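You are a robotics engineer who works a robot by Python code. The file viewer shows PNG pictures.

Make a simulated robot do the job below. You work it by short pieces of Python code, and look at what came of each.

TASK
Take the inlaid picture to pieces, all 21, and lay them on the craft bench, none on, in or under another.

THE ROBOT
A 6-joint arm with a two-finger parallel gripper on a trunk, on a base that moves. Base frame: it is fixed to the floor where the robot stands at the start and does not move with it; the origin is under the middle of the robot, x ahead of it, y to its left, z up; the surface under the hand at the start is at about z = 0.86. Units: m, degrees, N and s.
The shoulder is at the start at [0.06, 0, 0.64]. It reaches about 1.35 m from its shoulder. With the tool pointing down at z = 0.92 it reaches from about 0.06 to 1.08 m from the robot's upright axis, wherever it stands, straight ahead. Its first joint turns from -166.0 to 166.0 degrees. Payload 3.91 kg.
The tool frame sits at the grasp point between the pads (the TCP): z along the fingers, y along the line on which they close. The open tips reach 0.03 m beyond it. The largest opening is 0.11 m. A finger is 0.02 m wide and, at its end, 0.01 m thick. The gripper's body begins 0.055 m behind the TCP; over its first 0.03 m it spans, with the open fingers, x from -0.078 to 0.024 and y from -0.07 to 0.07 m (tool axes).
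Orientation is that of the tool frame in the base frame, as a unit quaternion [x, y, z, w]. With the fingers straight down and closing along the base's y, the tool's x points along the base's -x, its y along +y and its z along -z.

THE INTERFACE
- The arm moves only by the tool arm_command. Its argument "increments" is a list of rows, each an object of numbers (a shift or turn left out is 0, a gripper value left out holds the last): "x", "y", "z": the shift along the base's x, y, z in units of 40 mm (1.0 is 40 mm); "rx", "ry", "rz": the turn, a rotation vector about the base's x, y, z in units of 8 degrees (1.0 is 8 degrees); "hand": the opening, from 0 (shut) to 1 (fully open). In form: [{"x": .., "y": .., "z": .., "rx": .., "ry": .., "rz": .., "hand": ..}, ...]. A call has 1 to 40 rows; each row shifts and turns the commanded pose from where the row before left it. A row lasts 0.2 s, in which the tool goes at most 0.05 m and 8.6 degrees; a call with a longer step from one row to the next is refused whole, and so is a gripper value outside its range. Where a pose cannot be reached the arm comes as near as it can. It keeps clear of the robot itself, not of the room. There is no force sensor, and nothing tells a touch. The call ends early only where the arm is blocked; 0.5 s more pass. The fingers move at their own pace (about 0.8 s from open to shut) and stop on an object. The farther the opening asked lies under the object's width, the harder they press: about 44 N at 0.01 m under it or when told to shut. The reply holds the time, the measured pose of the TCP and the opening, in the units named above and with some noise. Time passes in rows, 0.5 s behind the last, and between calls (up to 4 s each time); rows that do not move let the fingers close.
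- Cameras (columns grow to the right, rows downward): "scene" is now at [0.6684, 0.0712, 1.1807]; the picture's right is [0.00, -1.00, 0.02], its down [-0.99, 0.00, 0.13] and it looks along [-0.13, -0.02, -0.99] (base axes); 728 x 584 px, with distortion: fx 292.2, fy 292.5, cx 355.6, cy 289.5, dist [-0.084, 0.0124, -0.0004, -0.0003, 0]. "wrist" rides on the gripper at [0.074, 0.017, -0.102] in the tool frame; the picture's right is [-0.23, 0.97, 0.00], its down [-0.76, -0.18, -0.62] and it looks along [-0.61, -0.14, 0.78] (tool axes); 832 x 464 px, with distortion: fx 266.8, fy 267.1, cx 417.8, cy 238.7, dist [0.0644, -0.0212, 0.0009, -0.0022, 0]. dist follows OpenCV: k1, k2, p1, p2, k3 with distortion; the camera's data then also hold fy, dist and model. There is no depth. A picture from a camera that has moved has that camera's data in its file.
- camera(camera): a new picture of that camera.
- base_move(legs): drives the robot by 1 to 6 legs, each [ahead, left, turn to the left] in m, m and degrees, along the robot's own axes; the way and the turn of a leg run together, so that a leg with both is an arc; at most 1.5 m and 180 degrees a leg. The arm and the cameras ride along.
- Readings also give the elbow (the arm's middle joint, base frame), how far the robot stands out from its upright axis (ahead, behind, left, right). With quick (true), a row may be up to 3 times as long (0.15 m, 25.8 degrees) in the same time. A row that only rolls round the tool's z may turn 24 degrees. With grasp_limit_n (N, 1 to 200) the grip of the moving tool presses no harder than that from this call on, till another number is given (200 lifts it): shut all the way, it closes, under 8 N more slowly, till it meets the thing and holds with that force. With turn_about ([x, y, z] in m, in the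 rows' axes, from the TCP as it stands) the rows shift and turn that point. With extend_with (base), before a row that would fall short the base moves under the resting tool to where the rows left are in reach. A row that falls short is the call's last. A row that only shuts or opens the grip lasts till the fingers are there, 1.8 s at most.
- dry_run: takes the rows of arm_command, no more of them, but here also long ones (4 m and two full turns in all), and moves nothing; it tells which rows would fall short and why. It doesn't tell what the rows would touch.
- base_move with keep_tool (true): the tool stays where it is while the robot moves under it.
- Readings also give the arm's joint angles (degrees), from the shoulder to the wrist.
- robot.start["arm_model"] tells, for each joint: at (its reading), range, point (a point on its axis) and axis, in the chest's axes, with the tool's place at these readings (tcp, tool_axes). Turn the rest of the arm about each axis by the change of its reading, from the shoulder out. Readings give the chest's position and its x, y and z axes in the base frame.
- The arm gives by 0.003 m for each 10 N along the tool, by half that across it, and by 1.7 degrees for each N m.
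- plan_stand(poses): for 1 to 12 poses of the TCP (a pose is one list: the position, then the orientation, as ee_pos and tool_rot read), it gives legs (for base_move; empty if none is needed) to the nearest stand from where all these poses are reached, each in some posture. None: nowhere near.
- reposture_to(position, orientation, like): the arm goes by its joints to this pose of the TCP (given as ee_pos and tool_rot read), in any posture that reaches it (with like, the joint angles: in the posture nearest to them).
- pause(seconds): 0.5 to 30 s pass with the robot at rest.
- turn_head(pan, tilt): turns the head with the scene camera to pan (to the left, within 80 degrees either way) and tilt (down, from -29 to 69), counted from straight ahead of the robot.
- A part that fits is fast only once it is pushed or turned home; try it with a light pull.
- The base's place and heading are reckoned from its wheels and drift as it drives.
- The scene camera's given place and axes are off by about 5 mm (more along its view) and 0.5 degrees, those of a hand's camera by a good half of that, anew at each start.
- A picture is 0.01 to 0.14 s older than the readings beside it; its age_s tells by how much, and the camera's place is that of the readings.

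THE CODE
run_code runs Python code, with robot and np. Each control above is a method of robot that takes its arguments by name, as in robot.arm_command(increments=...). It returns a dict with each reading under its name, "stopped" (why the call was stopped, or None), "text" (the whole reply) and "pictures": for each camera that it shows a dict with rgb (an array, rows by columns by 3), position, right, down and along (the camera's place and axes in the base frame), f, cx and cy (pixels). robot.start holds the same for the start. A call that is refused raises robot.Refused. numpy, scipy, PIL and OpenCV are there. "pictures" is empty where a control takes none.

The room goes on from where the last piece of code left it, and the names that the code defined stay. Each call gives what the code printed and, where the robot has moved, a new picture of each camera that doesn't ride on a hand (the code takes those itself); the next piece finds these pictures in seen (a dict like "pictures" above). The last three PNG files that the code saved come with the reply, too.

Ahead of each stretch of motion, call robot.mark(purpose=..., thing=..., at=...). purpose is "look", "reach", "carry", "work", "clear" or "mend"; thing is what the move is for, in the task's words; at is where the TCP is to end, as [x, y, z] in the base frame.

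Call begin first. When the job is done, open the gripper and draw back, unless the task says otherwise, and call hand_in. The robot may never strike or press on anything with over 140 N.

Request:
begin()

```text
The code runs in /workdir/runs/start0.
t: 0.0
ee_pos: [0.5712, 0.0723, 1.1461]
tool_rot: [0.0, 1.0, -0.001, 0.0]
finger_gap: 0.1098
joint angles: [-8.2, -6.7, 0.0, 89.0, 0.0, 97.6, 8.1]
elbow: [0.0345, -0.0037, 1.2348]
robot x, y, heading: [0.0028, -0.0014, -0.0]
stands out: [0.693, 0.305, 0.305, 0.305]
chest position: [0.0616, 0.0007, 0.6399]
chest axes: [[1.0, 0.0, -0.0024], [0.0, 1.0, -0.0002], [0.0024, 0.0002, 1.0]]
head pan, tilt: [-1.3, 7.4]
at 0 s; pictures: scene
```

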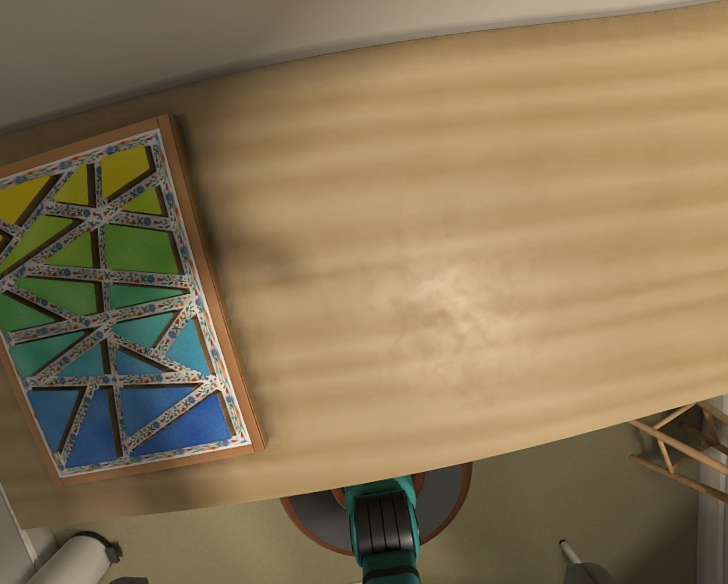

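```python
import pprint
s=robot.start
for k,v in s.items():
    if k!='pictures': print(k, v)
for k,p in s['pictures'].items():
    print(k,{a:b for a,b in p.items() if a!='rgb'})
from PIL import Image
r=robot.camera(camera='wrist')
print(r['text'])
p=r['pictures']['wrist']
print({a:b for a,b in p.items() if a!='rgb'})
Image.fromarray(p['rgb']).save('w0.png')
r=robot.camera(camera='scene')
p=r['pictures']['scene']
Image.fromarray(p['rgb']).resize((1456,1168),Image.LANCZOS).save('s0.png')
print([x for x in dir(robot) if not x.startswith('_')])
```

```text
stopped None
text t: 0.0
ee_pos: [0.5712, 0.0723, 1.1461]
tool_rot: [0.0, 1.0, -0.001, 0.0]
finger_gap: 0.1098
joint angles: [-8.2, -6.7, 0.0, 89.0, 0.0, 97.6, 8.1]
elbow: [0.0345, -0.0037, 1.2348]
robot x, y, heading: [0.0028, -0.0014, -0.0]
stands out: [0.693, 0.305, 0.305, 0.305]
chest position: [0.0616, 0.0007, 0.6399]
chest axes: [[1.0, 0.0, -0.0024], [0.0, 1.0, -0.0002], [0.0024, 0.0002, 1.0]]
head pan, tilt: [-1.3, 7.4]
t 0.0
ee_pos [0.5712, 0.0723, 1.1461]
tool_rot [0.0, 1.0, -0.001, 0.0]
finger_gap 0.1098
joint angles [-8.2, -6.7, 0.0, 89.0, 0.0, 97.6, 8.1]
elbow [0.0345, -0.0037, 1.2348]
robot x, y, heading [0.0028, -0.0014, -0.0]
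stands out [0.693, 0.305, 0.305, 0.305]
chest position [0.0616, 0.0007, 0.6399]
chest axes [[1.0, 0.0, -0.0024], [0.0, 1.0, -0.0002], [0.0024, 0.0002, 1.0]]
head pan, tilt [-1.3, 7.4]
arm_model {'at': [-8.19, -6.7, 0.0, 88.96, -0.02, 97.63, 8.15], 'range': [[-164.0, 164.0], [-84.0, 118.0], [0.0, 0.0], [2.0, 147.0], [-164.0, 164.0], [-115.0, 115.0], [-172.0, 172.0]], 'point': [[-0.0012, -0.0001, -0.1493], [-0.0015, -0.0001, 0.0007], [-0.0225, -0.0031, 0.1772], [-0.026, -0.0036, 0.5948], [0.1394, 0.0203, 0.6646], [0.5042, 0.0728, 0.7156], [0.5046, 0.0728, 0.6456]], 'axis': [[0.0024, 0.0002, -1.0], [-0.1425, 0.9898, -0.0001], [0.0, 0.0, 0.0], [-0.1425, 0.9898, -0.0001], [0.9804, 0.1412, 0.1371], [-0.1425, 0.9898, -0.0005], [0.0044, 0.0001, -1.0]], 'slides': [False, False, False, False, False, False, False], 'tcp': [0.5052, 0.0728, 0.5106], 'tool_axes': [[-1.0, -0.0007, -0.0044], [-0.0007, 1.0, 0.0001], [0.0044, 0.0001, -1.0]]}
scene {'position': array([0.6684, 0.0712, 1.1807]), 'right': array([ 7.000e-04, -9.997e-01,  2.290e-02]), 'down': array([-0.9916,  0.0022,  0.1294]), 'along': array([-0.1294, -0.0228, -0.9913]), 'f': 292.2, 'cx': 355.6, 'cy': 289.5, 'fy': 292.5, 'dist': array([-0.084 ,  0.0124, -0.0004, -0.0003,  0.    ]), 'model': 'radial', 'age_s': 0.044}
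wrist {'position': array([0.4959, 0.0915, 1.2478]), 'right': array([ 0.2268,  0.9739, -0.0012]), 'down': array([ 0.7616, -0.1766,  0.6235]), 'along': array([ 0.607 , -0.1423, -0.7819]), 'f': 266.8, 'cx': 417.8, 'cy': 238.7, 'fy': 267.1, 'dist': array([ 0.0644, -0.0212,  0.0009, -0.0022,  0.    ]), 'model': 'radial', 'age_s': 0.041}
taken
{'position': array([0.4959, 0.0915, 1.2478]), 'right': array([ 0.2268,  0.9739, -0.0012]), 'down': array([ 0.7616, -0.1766,  0.6235]), 'along': array([ 0.607 , -0.1423, -0.7819]), 'f': 266.8, 'cx': 417.8, 'cy': 238.7, 'fy': 267.1, 'dist': array([ 0.0644, -0.0212,  0.0009, -0.0022,  0.    ]), 'model': 'radial', 'age_s': 0.041}
['Refused', 'start']
at 0 s; pictures: w0.png, s0.png
```

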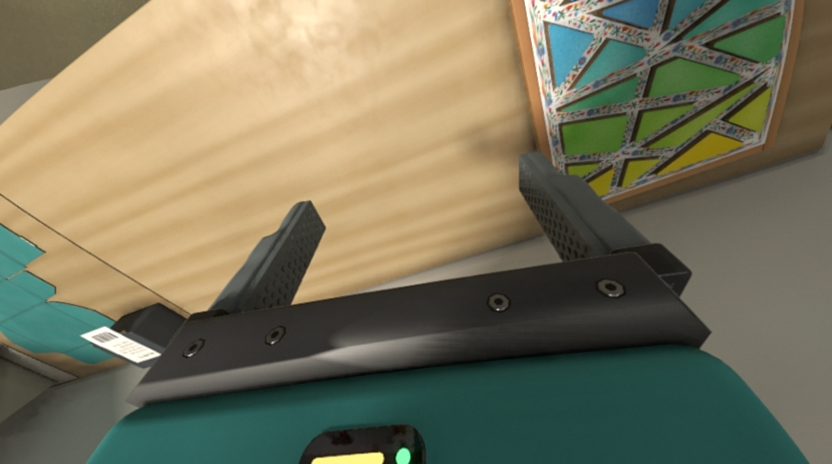

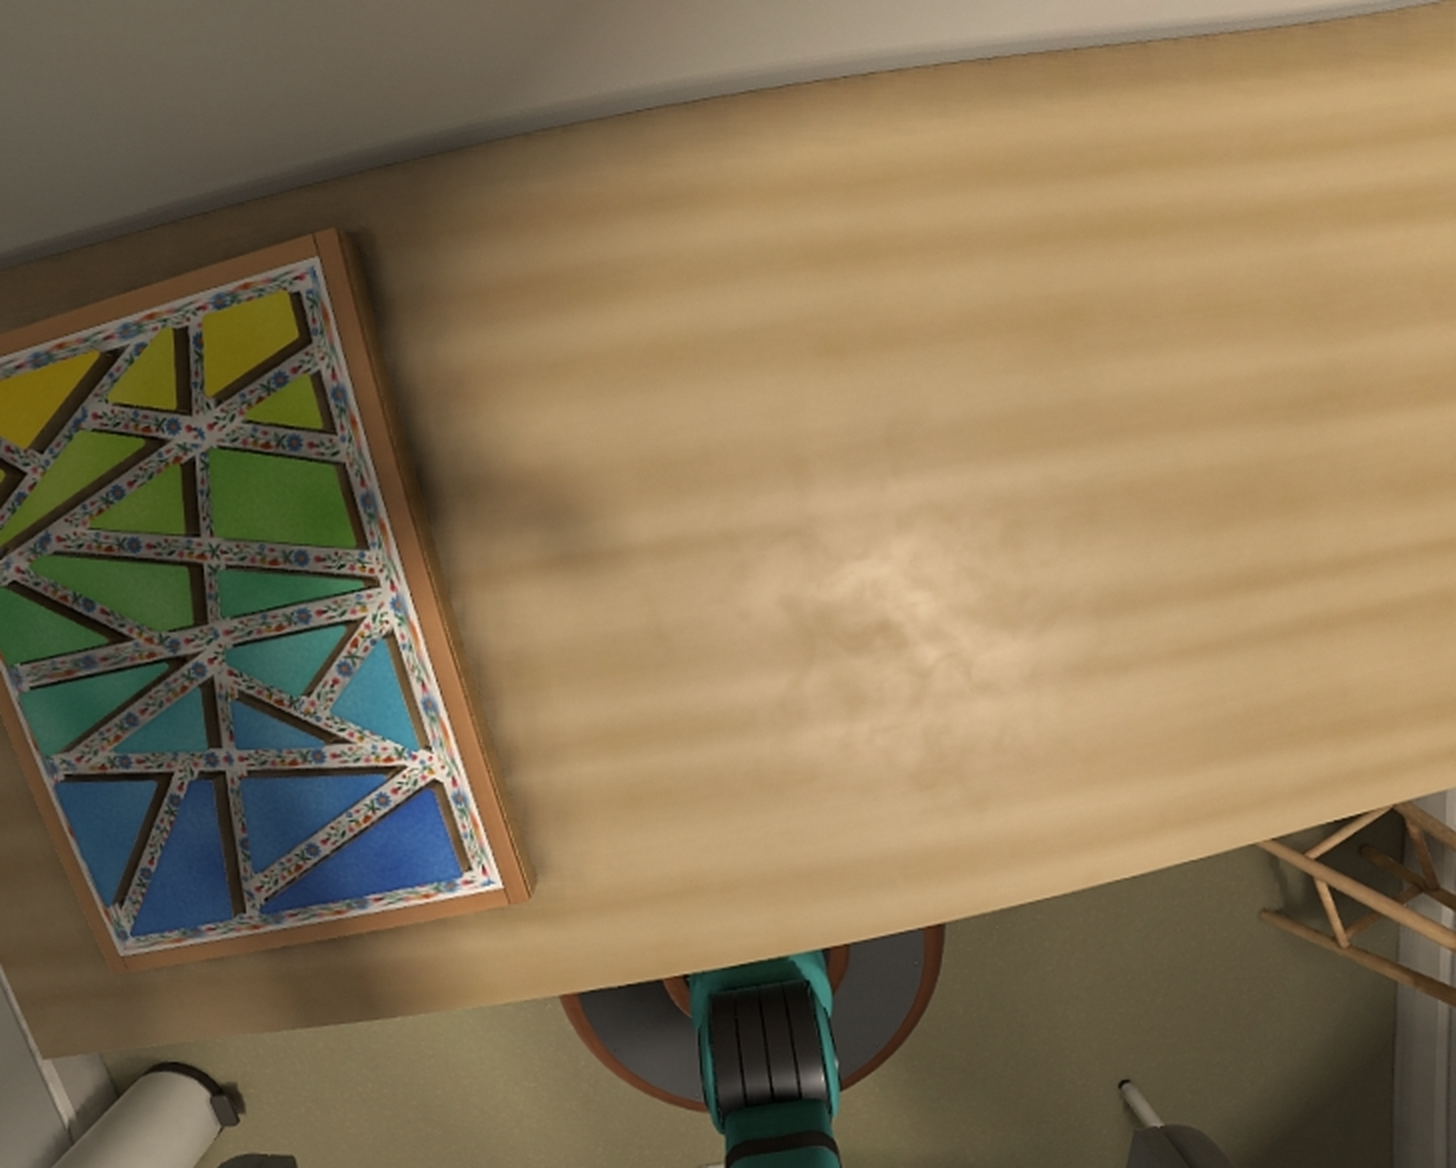

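```python
import cv2, pickle
from scipy.spatial.transform import Rotation as R
def Kof(p): return np.array([[p['f'],0,p['cx']],[0,p['fy'],p['cy']],[0,0,1.]])
def Rof(p):
    M=np.array([p['right'],p['down'],p['along']],float)
    u,_,vt=np.linalg.svd(M); return u@vt
def proj(p,P):
    P=np.asarray(P,float); sh=P.shape[:-1]
    c=(P.reshape(-1,3)-p['position'])@Rof(p).T
    z=np.maximum(c[:,2],1e-6)
    x=c[:,0]/z;y=c[:,1]/z
    k1,k2,p1,p2,k3=p['dist']; r2=x*x+y*y
    d=1+k1*r2+k2*r2**2+k3*r2**3
    xd=x*d+2*p1*x*y+p2*(r2+2*x*x); yd=y*d+p1*(r2+2*y*y)+2*p2*x*y
    uv=np.stack([p['f']*xd+p['cx'],p['fy']*yd+p['cy']],1)
    uv[(c[:,2]<1e-3)|(r2>3.6)]=-1e4
    return uv.reshape(sh+(2,))
def ray(p,uv):
    uv=np.asarray(uv,float).reshape(-1,1,2)
    n=cv2.undistortPointsIter(uv,Kof(p),np.array(p['dist'],float),None,None,(3,100,1e-10)).reshape(-1,2)
    d=np.c_[n,np.ones(len(n))]@Rof(p)
    return d
def onz(p,uv,z):
    d=ray(p,uv); t=(z-p['position'][2])/d[:,2]
    return p['position']+d*t[:,None]
def ortho(p,z,x0,x1,y0,y1,res=0.0005):
    # picture: up=+x, left=+y
    xs=x1-np.arange(int(round((x1-x0)/res)))*res; ys=y1-np.arange(int(round((y1-y0)/res)))*res
    X,Y=np.meshgrid(xs,ys,indexing='ij')
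    uv=proj(p,np.stack([X,Y,np.full_like(X,z)],-1)).astype(np.float32)
    return cv2.remap(p['rgb'],uv[...,0],uv[...,1],cv2.INTER_CUBIC)
def grid(im,x0,x1,y0,y1,res,step=0.05):
    im=im.copy()
    for x in np.arange(np.ceil(x0/step)*step,x1,step):
        v=int(round((x1-x)/res)); cv2.line(im,(0,v),(12,v),(255,0,0),1); cv2.putText(im,'%.2f'%x,(14,v+4),0,0.45,(255,255,255),1)
    for y in np.arange(np.ceil(y0/step)*step,y1,step):
        u=int(round((y1-y)/res)); cv2.line(im,(u,0),(u,12),(255,0,0),1); cv2.putText(im,'%.2f'%y,(u-18,26),0,0.45,(255,255,255),1)
    return im
def save(im,n): Image.fromarray(im).save(n)
S0=robot.camera(camera='scene')['pictures']['scene']; W0=robot.camera(camera='wrist')['pictures']['wrist']
b=(0.35,0.95,0.1,0.65)
save(grid(ortho(S0,0.88,*b),*b,0.0005),'a.png')
save(grid(ortho(W0,0.88,*b),*b,0.0005),'b.png')
b=(0.2,1.1,-0.7,0.7)
save(grid(ortho(S0,0.86,*b,res=0.001),*b,0.001,0.1),'c.png')
```

```text
at 0 s; pictures: a.png, b.png, c.png
```

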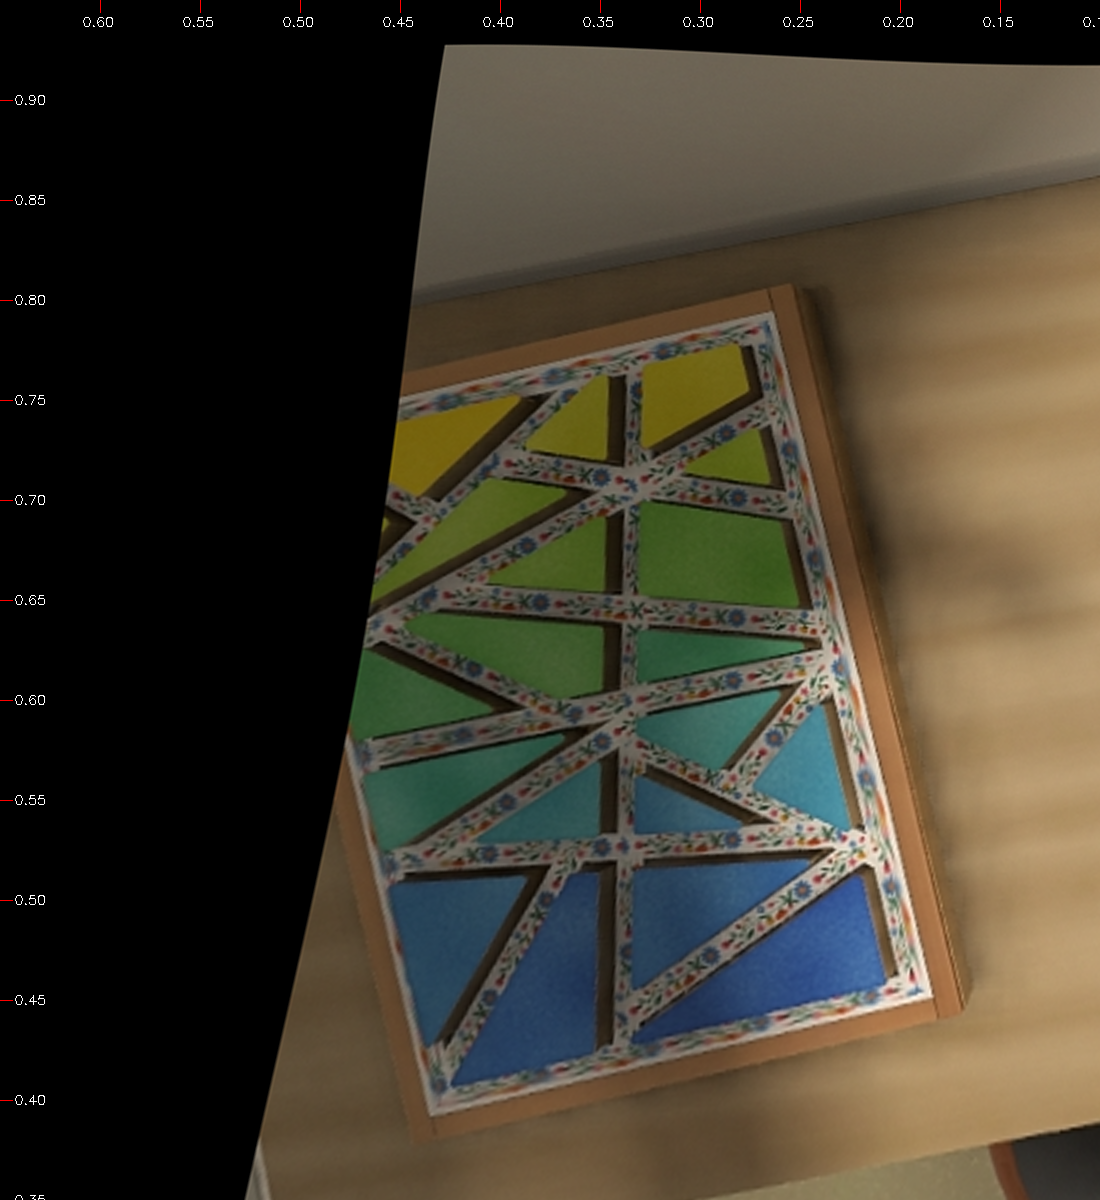

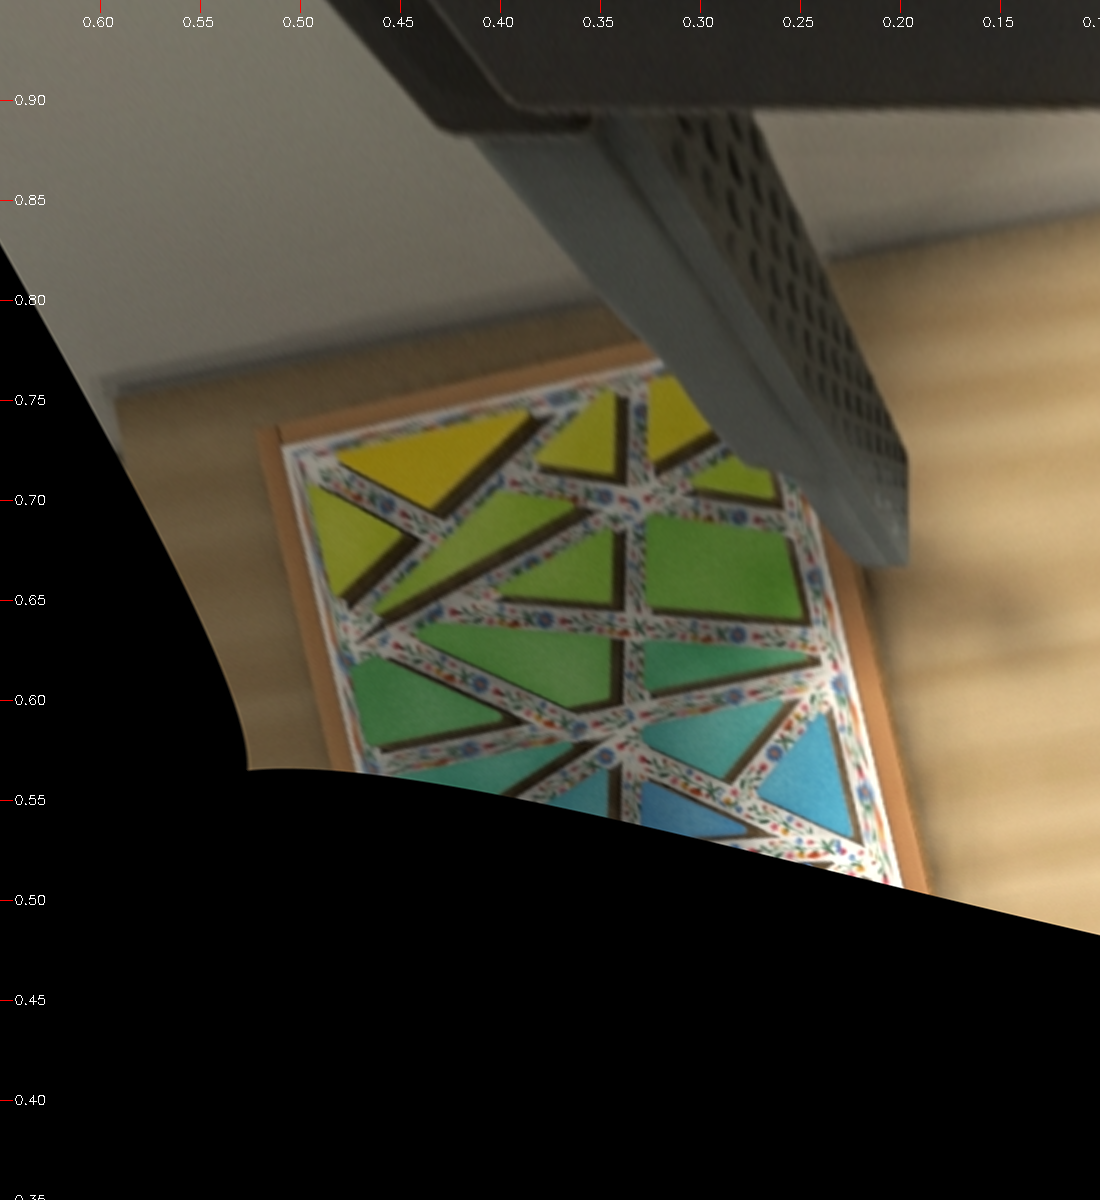

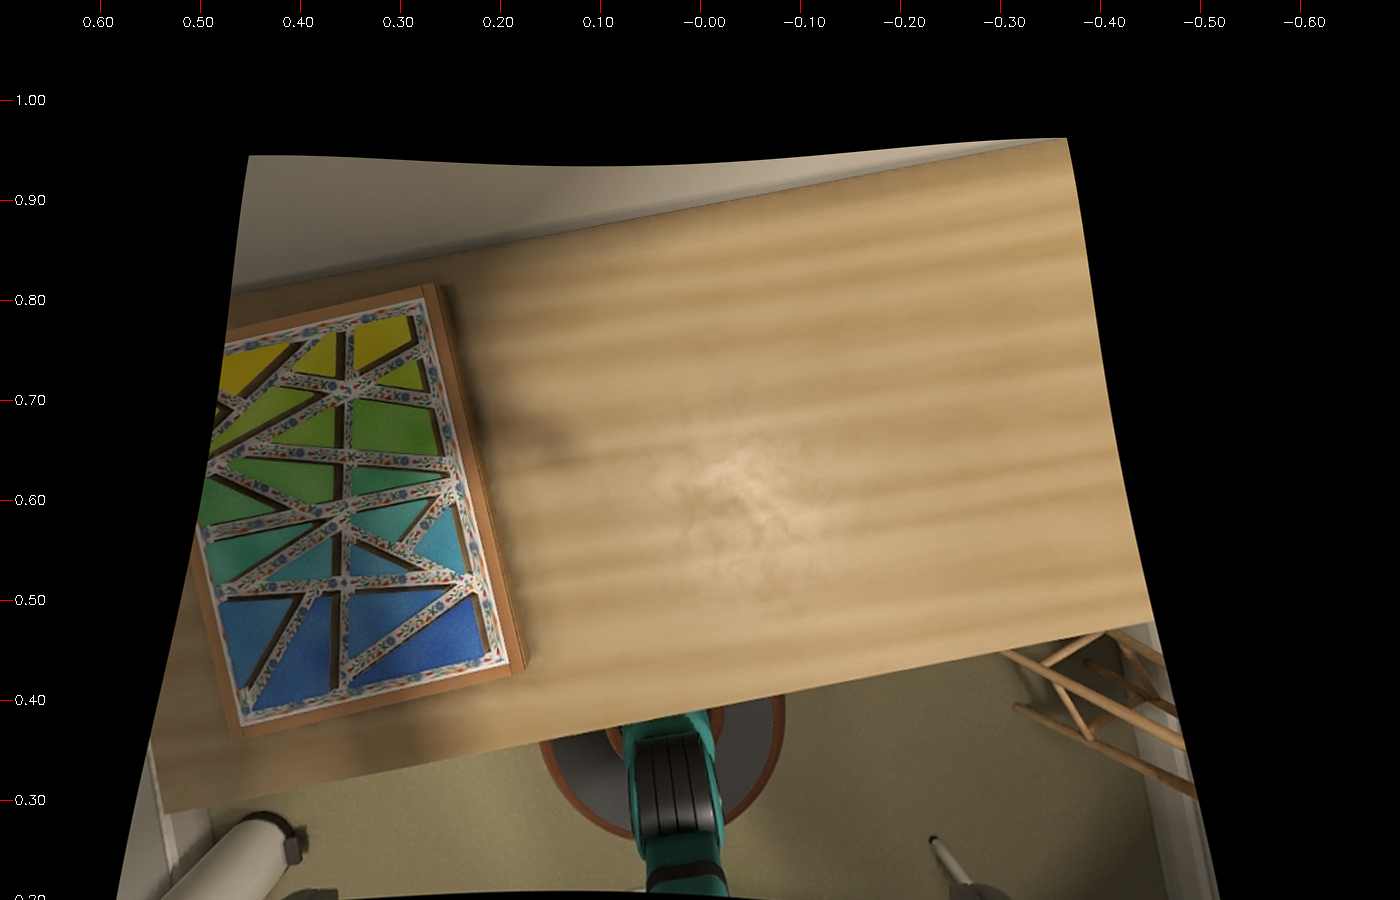

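```python
def shot(cam,n=6):
    ps=[robot.camera(camera=cam)['pictures'][cam] for _ in range(n)]
    p=dict(ps[-1]); p['rgb']=np.clip(np.mean([q['rgb'].astype(np.float32) for q in ps],0)+0.5,0,255).astype(np.uint8)
    p['position']=np.mean([q['position'] for q in ps],0)
    for k in ('right','down','along'): p[k]=np.mean([q[k] for q in ps],0)
    return p
S0=shot('scene'); W0=shot('wrist')
robot.mark(purpose='look',thing='inlaid picture',at=[0.5712,0.0723,1.1461])
r=robot.turn_head(pan=22,tilt=10)
print(r['text'])
S1=shot('scene')
print({a:b for a,b in S1.items() if a!='rgb'})
b=(0.35,0.85,0.12,0.6)
def gam(im,g=0.7): return (255*(im/255.)**g).astype(np.uint8)
save(grid(gam(ortho(S1,0.88,*b,res=0.0004)),*b,0.0004),'a.png')
```

```text
t: 1.3
ee_pos: [0.5713, 0.0725, 1.146]
tool_rot: [0.0, 1.0, -0.001, -0.001]
finger_gap: 0.1098
joint angles: [-8.2, -6.7, 0.0, 88.9, 0.0, 97.7, 8.2]
elbow: [0.0345, -0.0037, 1.2348]
robot x, y, heading: [0.0028, -0.0014, -0.0]
stands out: [0.692, 0.305, 0.305, 0.305]
chest position: [0.0616, 0.0007, 0.6399]
chest axes: [[1.0, 0.0, -0.0024], [0.0, 1.0, -0.0002], [0.0024, 0.0002, 1.0]]
head pan, tilt: [21.9, 9.9]
{'position': array([0.6644, 0.1097, 1.187 ]), 'right': array([ 2.000e-04, -9.279e-01, -3.729e-01]), 'down': array([-0.9847, -0.0651,  0.1614]), 'along': array([-0.174 ,  0.3672, -0.9137]), 'f': 292.2, 'cx': 355.6, 'cy': 289.5, 'fy': 292.5, 'dist': array([-0.084 ,  0.0124, -0.0004, -0.0003,  0.    ]), 'model': 'radial', 'age_s': 0.043}
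at 1 s; pictures: scene, a.png
```

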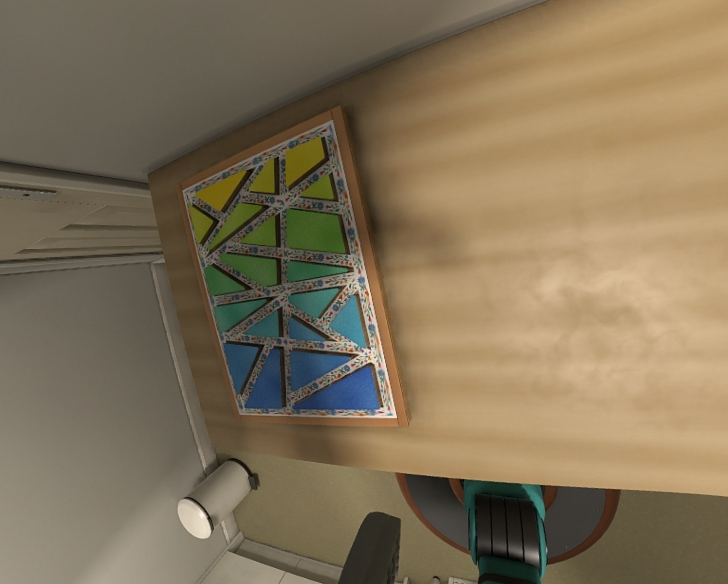

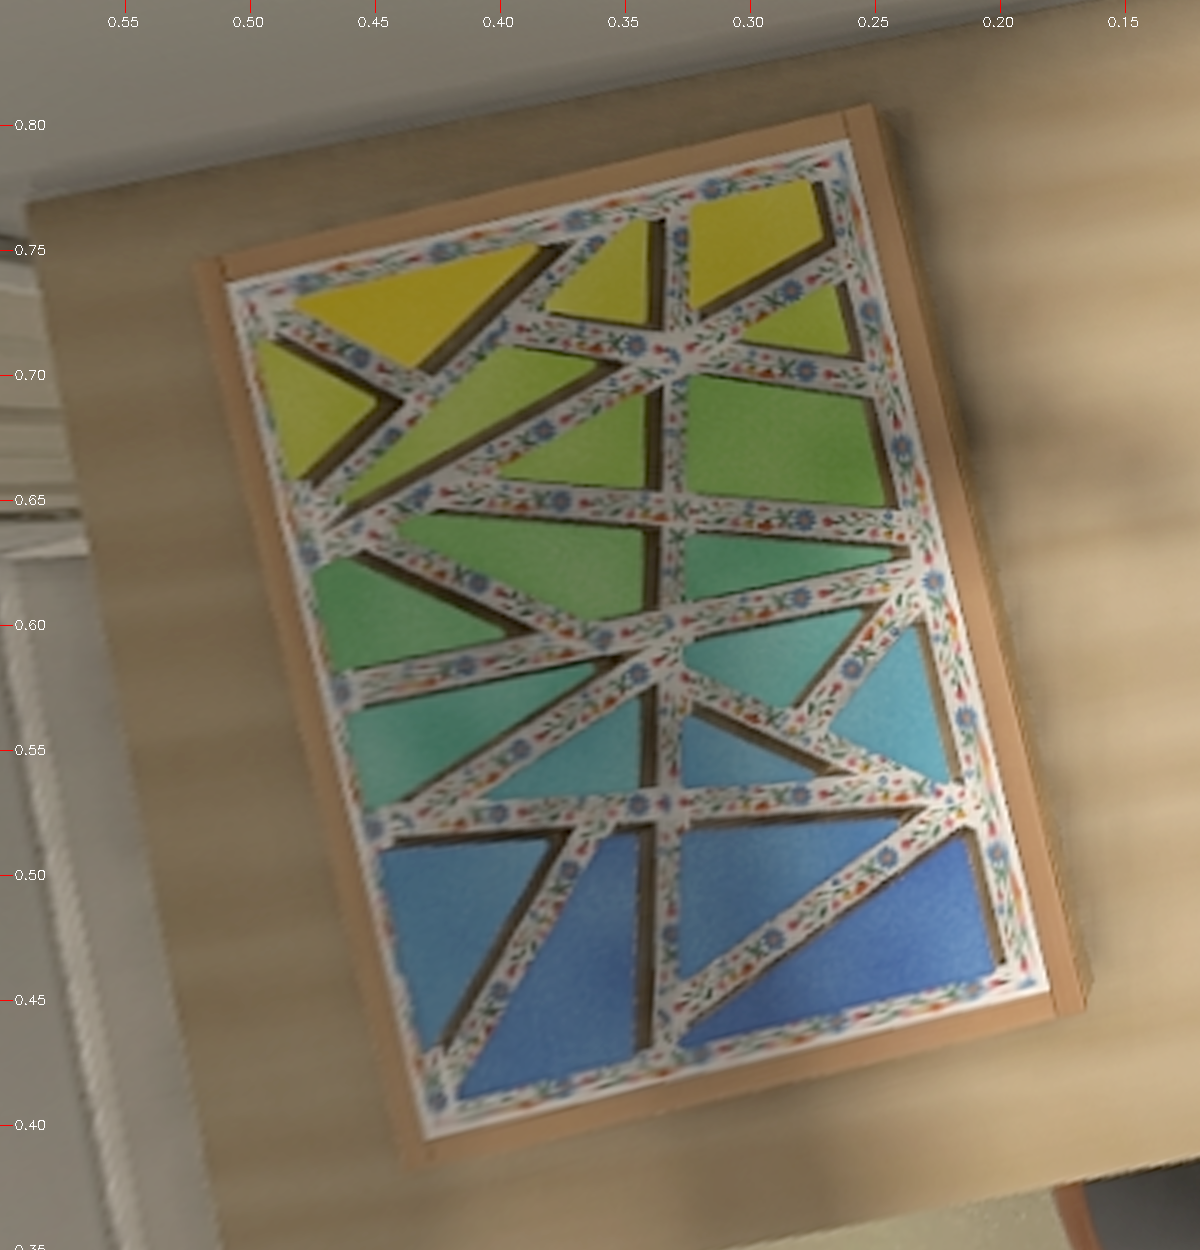

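```python
b=(0.2,1.5,-1.4,0.7)
save(grid(ortho(W0,0.86,*b,res=0.0015),*b,0.0015,0.1),'c.png')
S1=shot('scene',20)
im=gam(S1['rgb'][95:435,170:420])
save(cv2.resize(im,None,fx=4,fy=4,interpolation=cv2.INTER_LANCZOS4),'a.png')
im=gam(S0['rgb'][100:490,0:290])
save(cv2.resize(im,None,fx=4,fy=4,interpolation=cv2.INTER_LANCZOS4),'b.png')
```

```text
at 1 s; pictures: c.png, a.png, b.png
```

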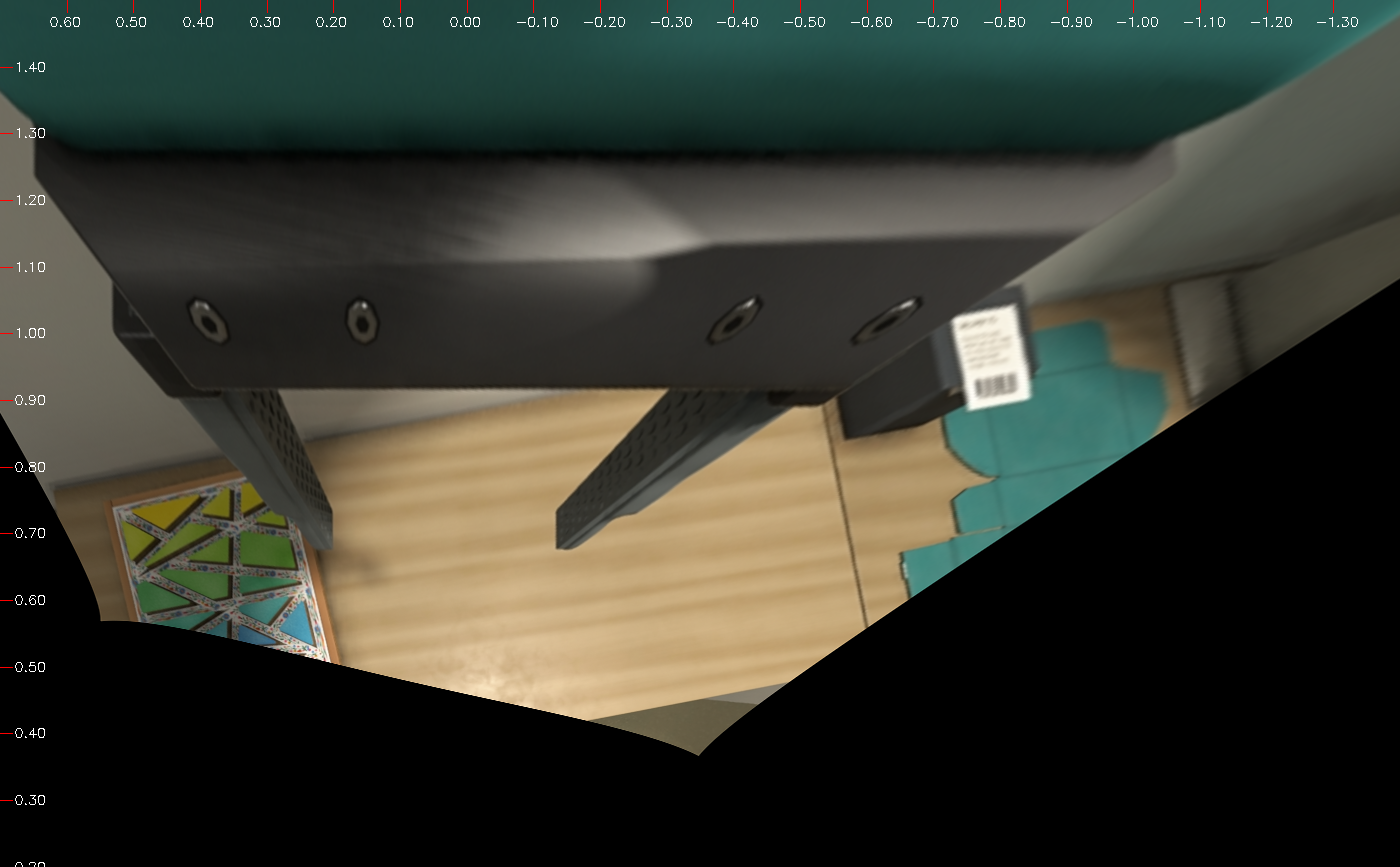

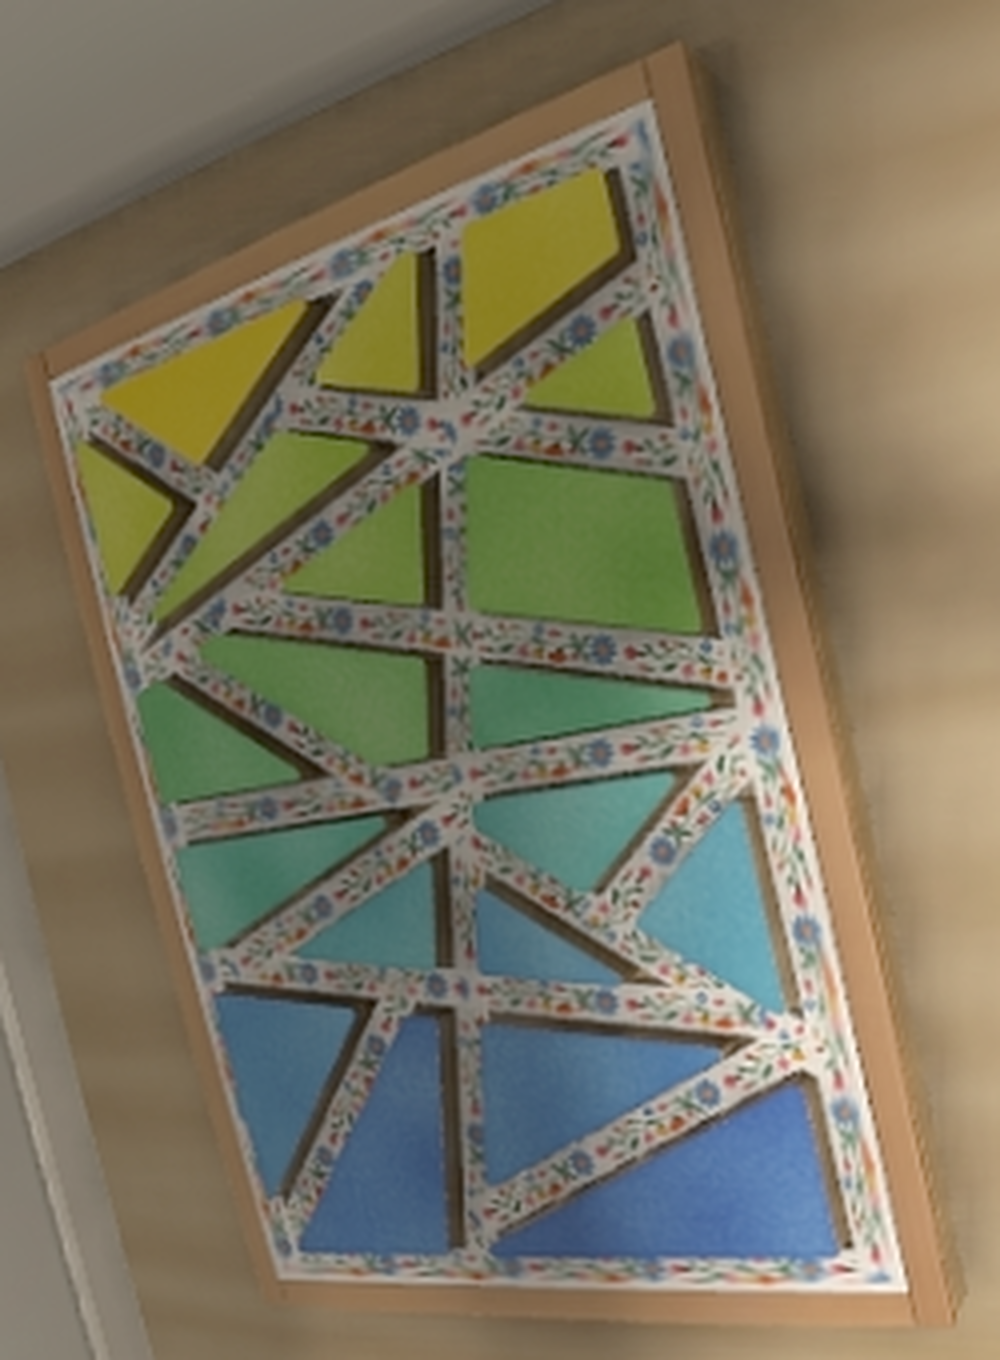

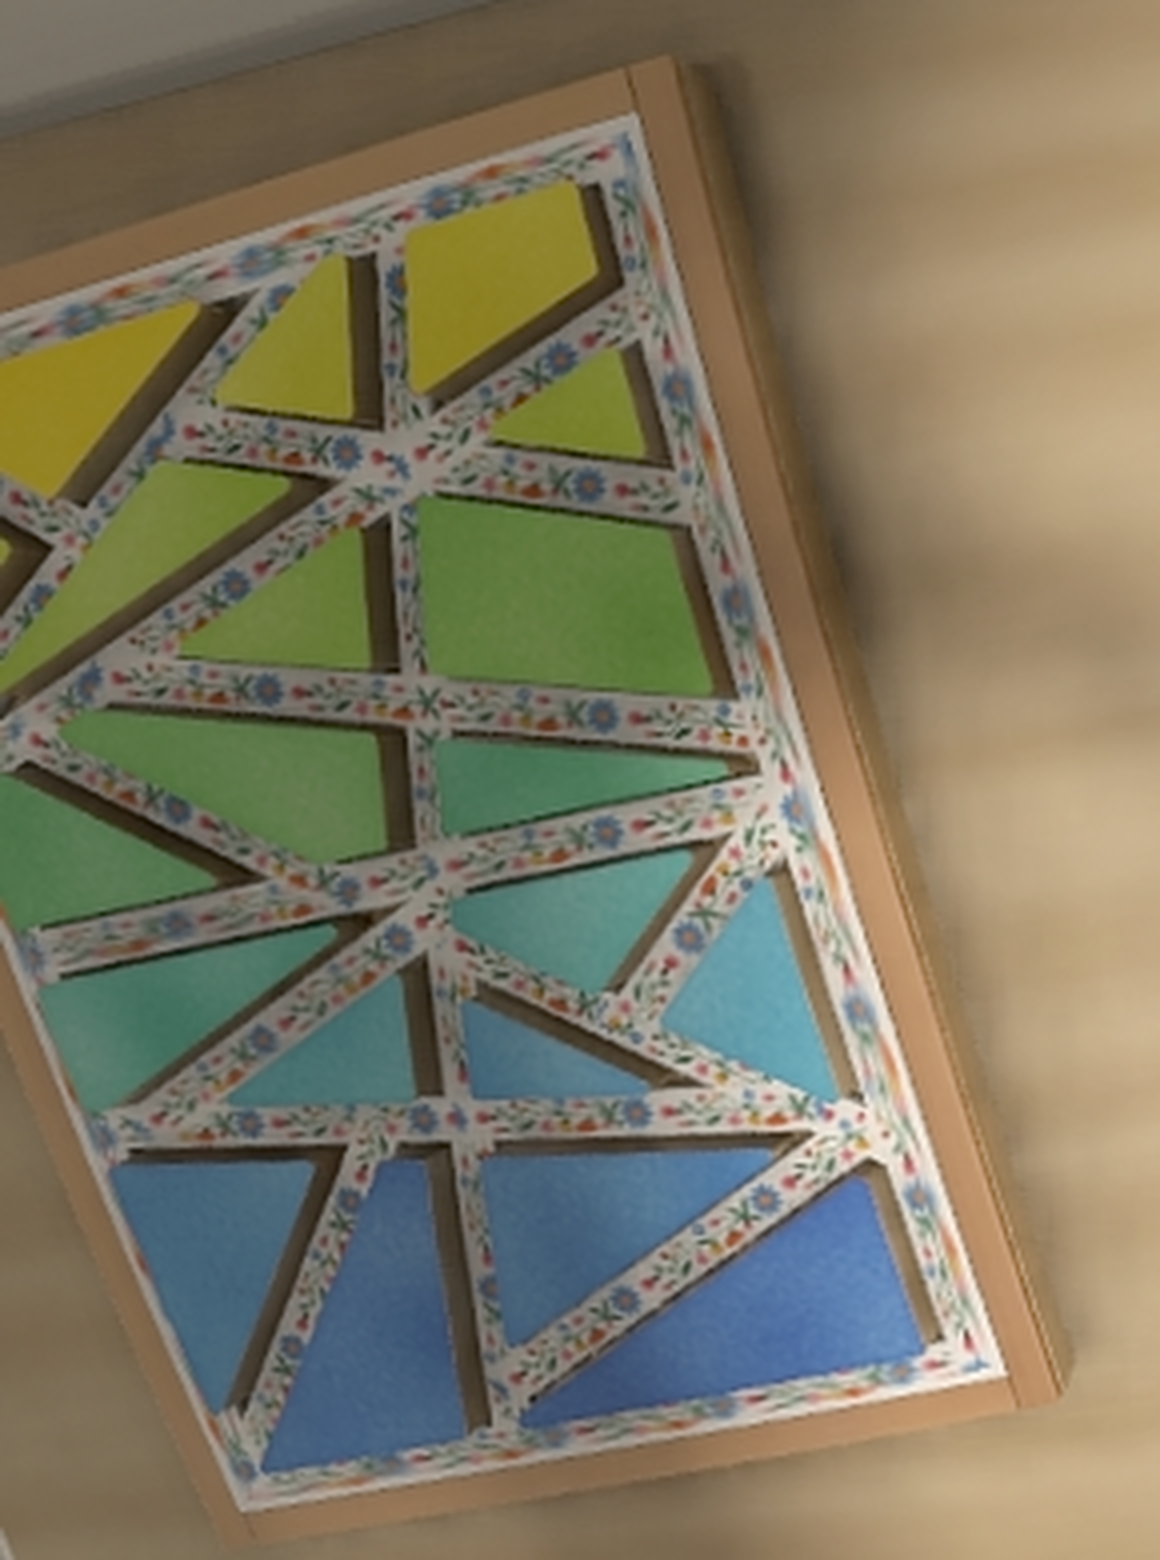

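```python
from scipy import ndimage as ndi
from scipy.optimize import least_squares, minimize
# rough vertices read off the top view of S1 (z=0.88, 0.4 mm/px, origin x=0.85,y=0.6)
rough={
1:[(291,299),(543,241),(412,372)],
2:[(645,216),(647,325),(543,310)],
3:[(691,206),(810,179),(823,240),(690,311)],
4:[(255,338),(379,401),(289,487)],
5:[(506,345),(600,362),(335,511)],
6:[(835,284),(851,356),(738,341)],
7:[(645,394),(645,487),(491,473)],
8:[(688,375),(861,400),(885,508),(686,490)],
9:[(390,513),(645,531),(644,608),(583,621)],
10:[(685,535),(903,549),(685,600)],
11:[(312,570),(346,561),(510,635),(333,675)],
12:[(344,713),(600,661),(397,806),(366,809)],
13:[(641,693),(639,787),(478,797)],
14:[(682,647),(867,607),(790,709),(682,663)],
15:[(917,622),(950,786),(828,731)],
16:[(682,709),(823,778),(680,787)],
17:[(380,853),(551,839),(433,1056),(424,1052)],
18:[(600,836),(638,834),(636,1052),(456,1101)],
19:[(680,831),(904,818),(678,988)],
20:[(963,838),(995,968),(671,1049)]}
def o2w(uv,x1=0.85,y1=0.6,res=0.0004): uv=np.asarray(uv,float); return np.c_[x1-uv[:,1]*res,y1-uv[:,0]*res]
pixS1={k:proj(S1,np.c_[o2w(v),np.full(len(v),0.88)]) for k,v in rough.items()}
def satmask(im):
    f=im.astype(np.float32); return f
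# correlation between W0 and S1 over height
def feat(im):
    l=cv2.cvtColor(im,cv2.COLOR_RGB2LAB).astype(np.float32)
    return l-cv2.GaussianBlur(l,(0,0),12)
b=(0.58,0.74,0.33,0.48)
for z in np.arange(0.85,0.921,0.01):
    A=ortho(W0,z,*b); B=ortho(S1,z,b[0]-0.02,b[1]+0.02,b[2]-0.02,b[3]+0.02); C=ortho(S0,z,0.5,0.72,0.26,0.40);D=ortho(S1,z,0.48,0.74,0.24,0.42)
    m=cv2.matchTemplate(feat(B),feat(A),cv2.TM_CCOEFF_NORMED); _,v,_,loc=cv2.minMaxLoc(m)
    m=cv2.matchTemplate(feat(D),feat(C),cv2.TM_CCOEFF_NORMED); _,v2,_,loc2=cv2.minMaxLoc(m)
    print(round(z,3),'W0-S1',round(v,3),(np.array(loc)-40)*0.5,'S0-S1',round(v2,3),(np.array(loc2)-40)*0.5)
save(cv2.resize(gam(W0['rgb'][0:220,500:832]),None,fx=4,fy=4,interpolation=cv2.INTER_LANCZOS4),'a.png')
save(cv2.resize(gam(W0['rgb'][130:340,190:700],0.6),None,fx=3,fy=3,interpolation=cv2.INTER_LANCZOS4),'b.png')
```

```text
0.85 W0-S1 0.522 [-0.5  4.5] S0-S1 0.833 [ 8.5 -2. ]
0.86 W0-S1 0.593 [0. 0.] S0-S1 0.86 [ 7.  -1.5]
0.87 W0-S1 0.642 [ 1.  -4.5] S0-S1 0.859 [ 5.5 -1.5]
0.88 W0-S1 0.688 [ 1.5 -8.5] S0-S1 0.88 [ 4. -1.]
0.89 W0-S1 0.708 [  2.5 -13. ] S0-S1 0.884 [ 2.5 -1. ]
0.9 W0-S1 0.701 [  3.5 -17.5] S0-S1 0.898 [ 1.  -0.5]
0.91 W0-S1 0.591 [  4. -20.] S0-S1 0.909 [-0.5 -0.5]
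0.92 W0-S1 0.291 [ -1. -20.] S0-S1 0.907 [-2.  0.]
at 1 s; pictures: a.png, b.png
```

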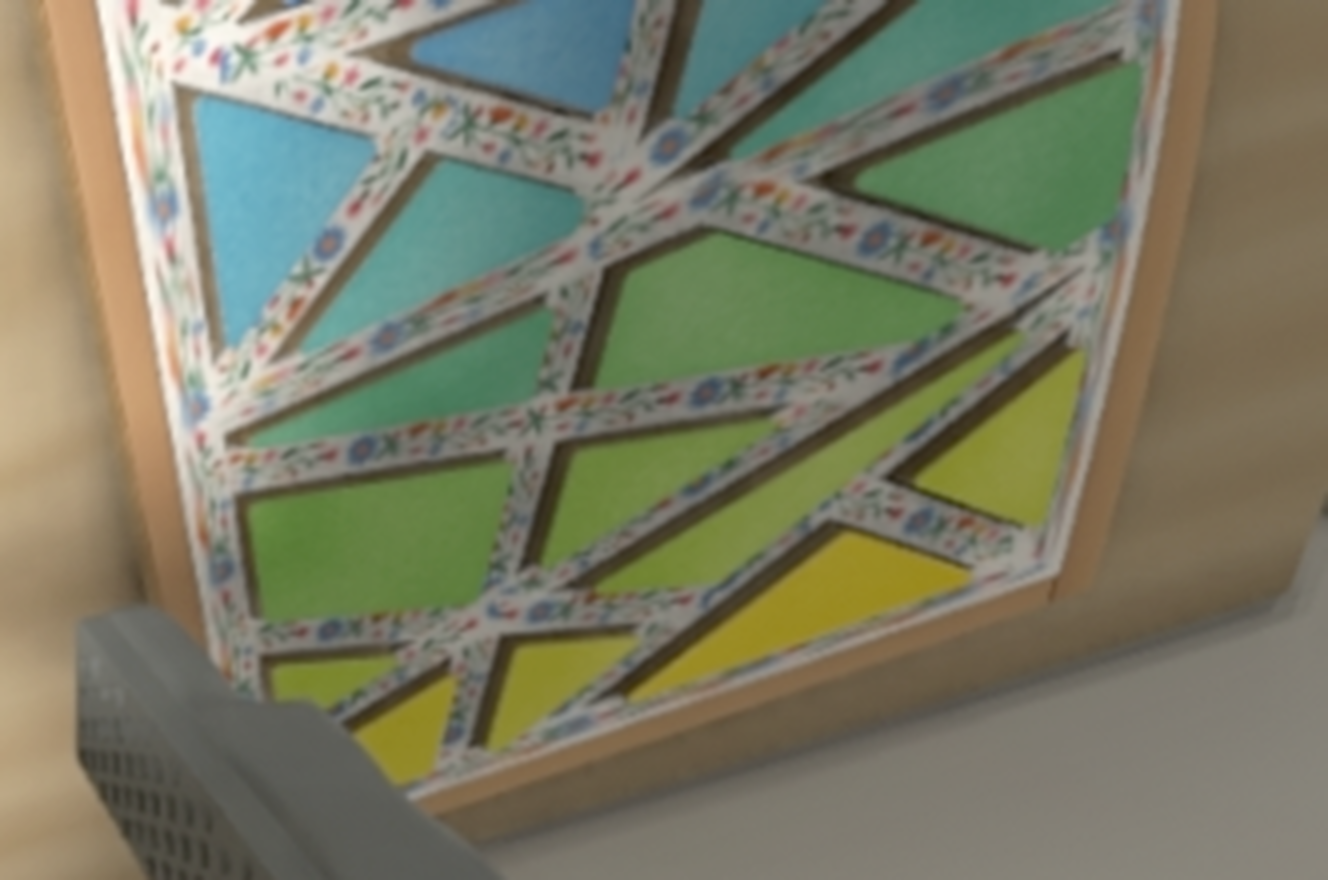

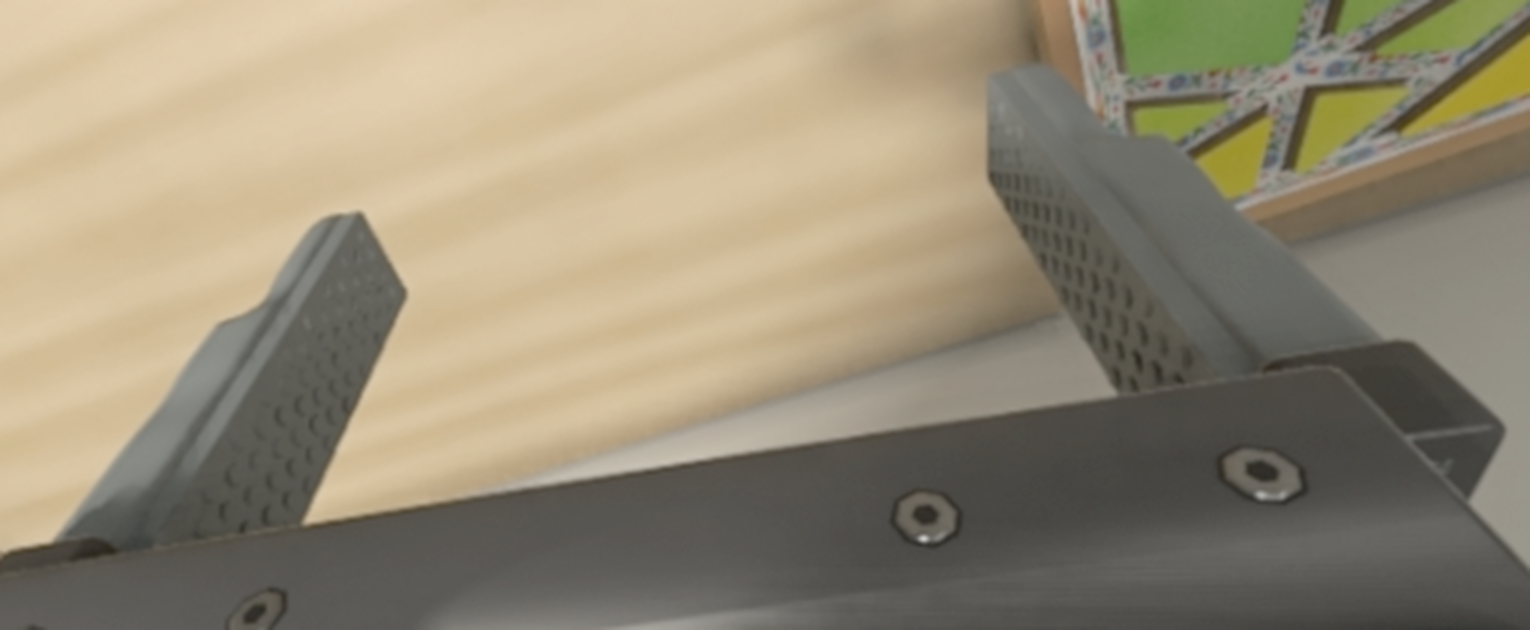

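```python
def state(n=4):
    rs=[robot.camera(camera='wrist') for _ in range(n)]
    return rs
r=robot.camera(camera='wrist'); print(r.keys())
ee=np.array([0.5713,0.0724,1.146]); Rt=R.from_quat([0,1,-0.001,-0.0005]).as_matrix()
W0=shot('wrist',12)
print('cam in tool',Rt.T@(W0['position']-ee)); print(Rof(W0)@Rt)
tips=np.array([[0.01,-0.0549,0.03],[-0.01,-0.0549,0.03],[0.01,0.0549,0.03],[-0.01,0.0549,0.03]])
obs=np.array([190,130])+(np.array([(360,212),(407,293),(990,78),(989,178)])+0.5)/3-0.5
print(proj(W0,ee+tips@Rt.T)); print(obs)
A=cv2.resize(gam(W0['rgb'][185:265,265:345],0.6),None,fx=9,fy=9,interpolation=cv2.INTER_CUBIC)
B=cv2.resize(gam(W0['rgb'][140:220,505:585],0.6),None,fx=9,fy=9,interpolation=cv2.INTER_CUBIC)
save(np.hstack([A,B]),'a.png')
```

```text
dict_keys(['stopped', 'text', 'taken', 'pictures'])
cam in tool [ 0.07520168  0.01919664 -0.10166345]
[[-2.26793921e-01  9.73942648e-01 -4.84632195e-04]
 [-7.61649240e-01 -1.77669003e-01 -6.23156610e-01]
 [-6.07004903e-01 -1.40959011e-01  7.82096928e-01]]
[[316.43607617 204.81178139]
 [331.59601199 232.22339488]
 [514.70783515 162.74155722]
 [514.7660972  196.48359266]]
[[309.66666667 200.33333333]
 [325.33333333 227.33333333]
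 [519.66666667 155.66666667]
 [519.33333333 189.        ]]
at 1 s; pictures: a.png
```

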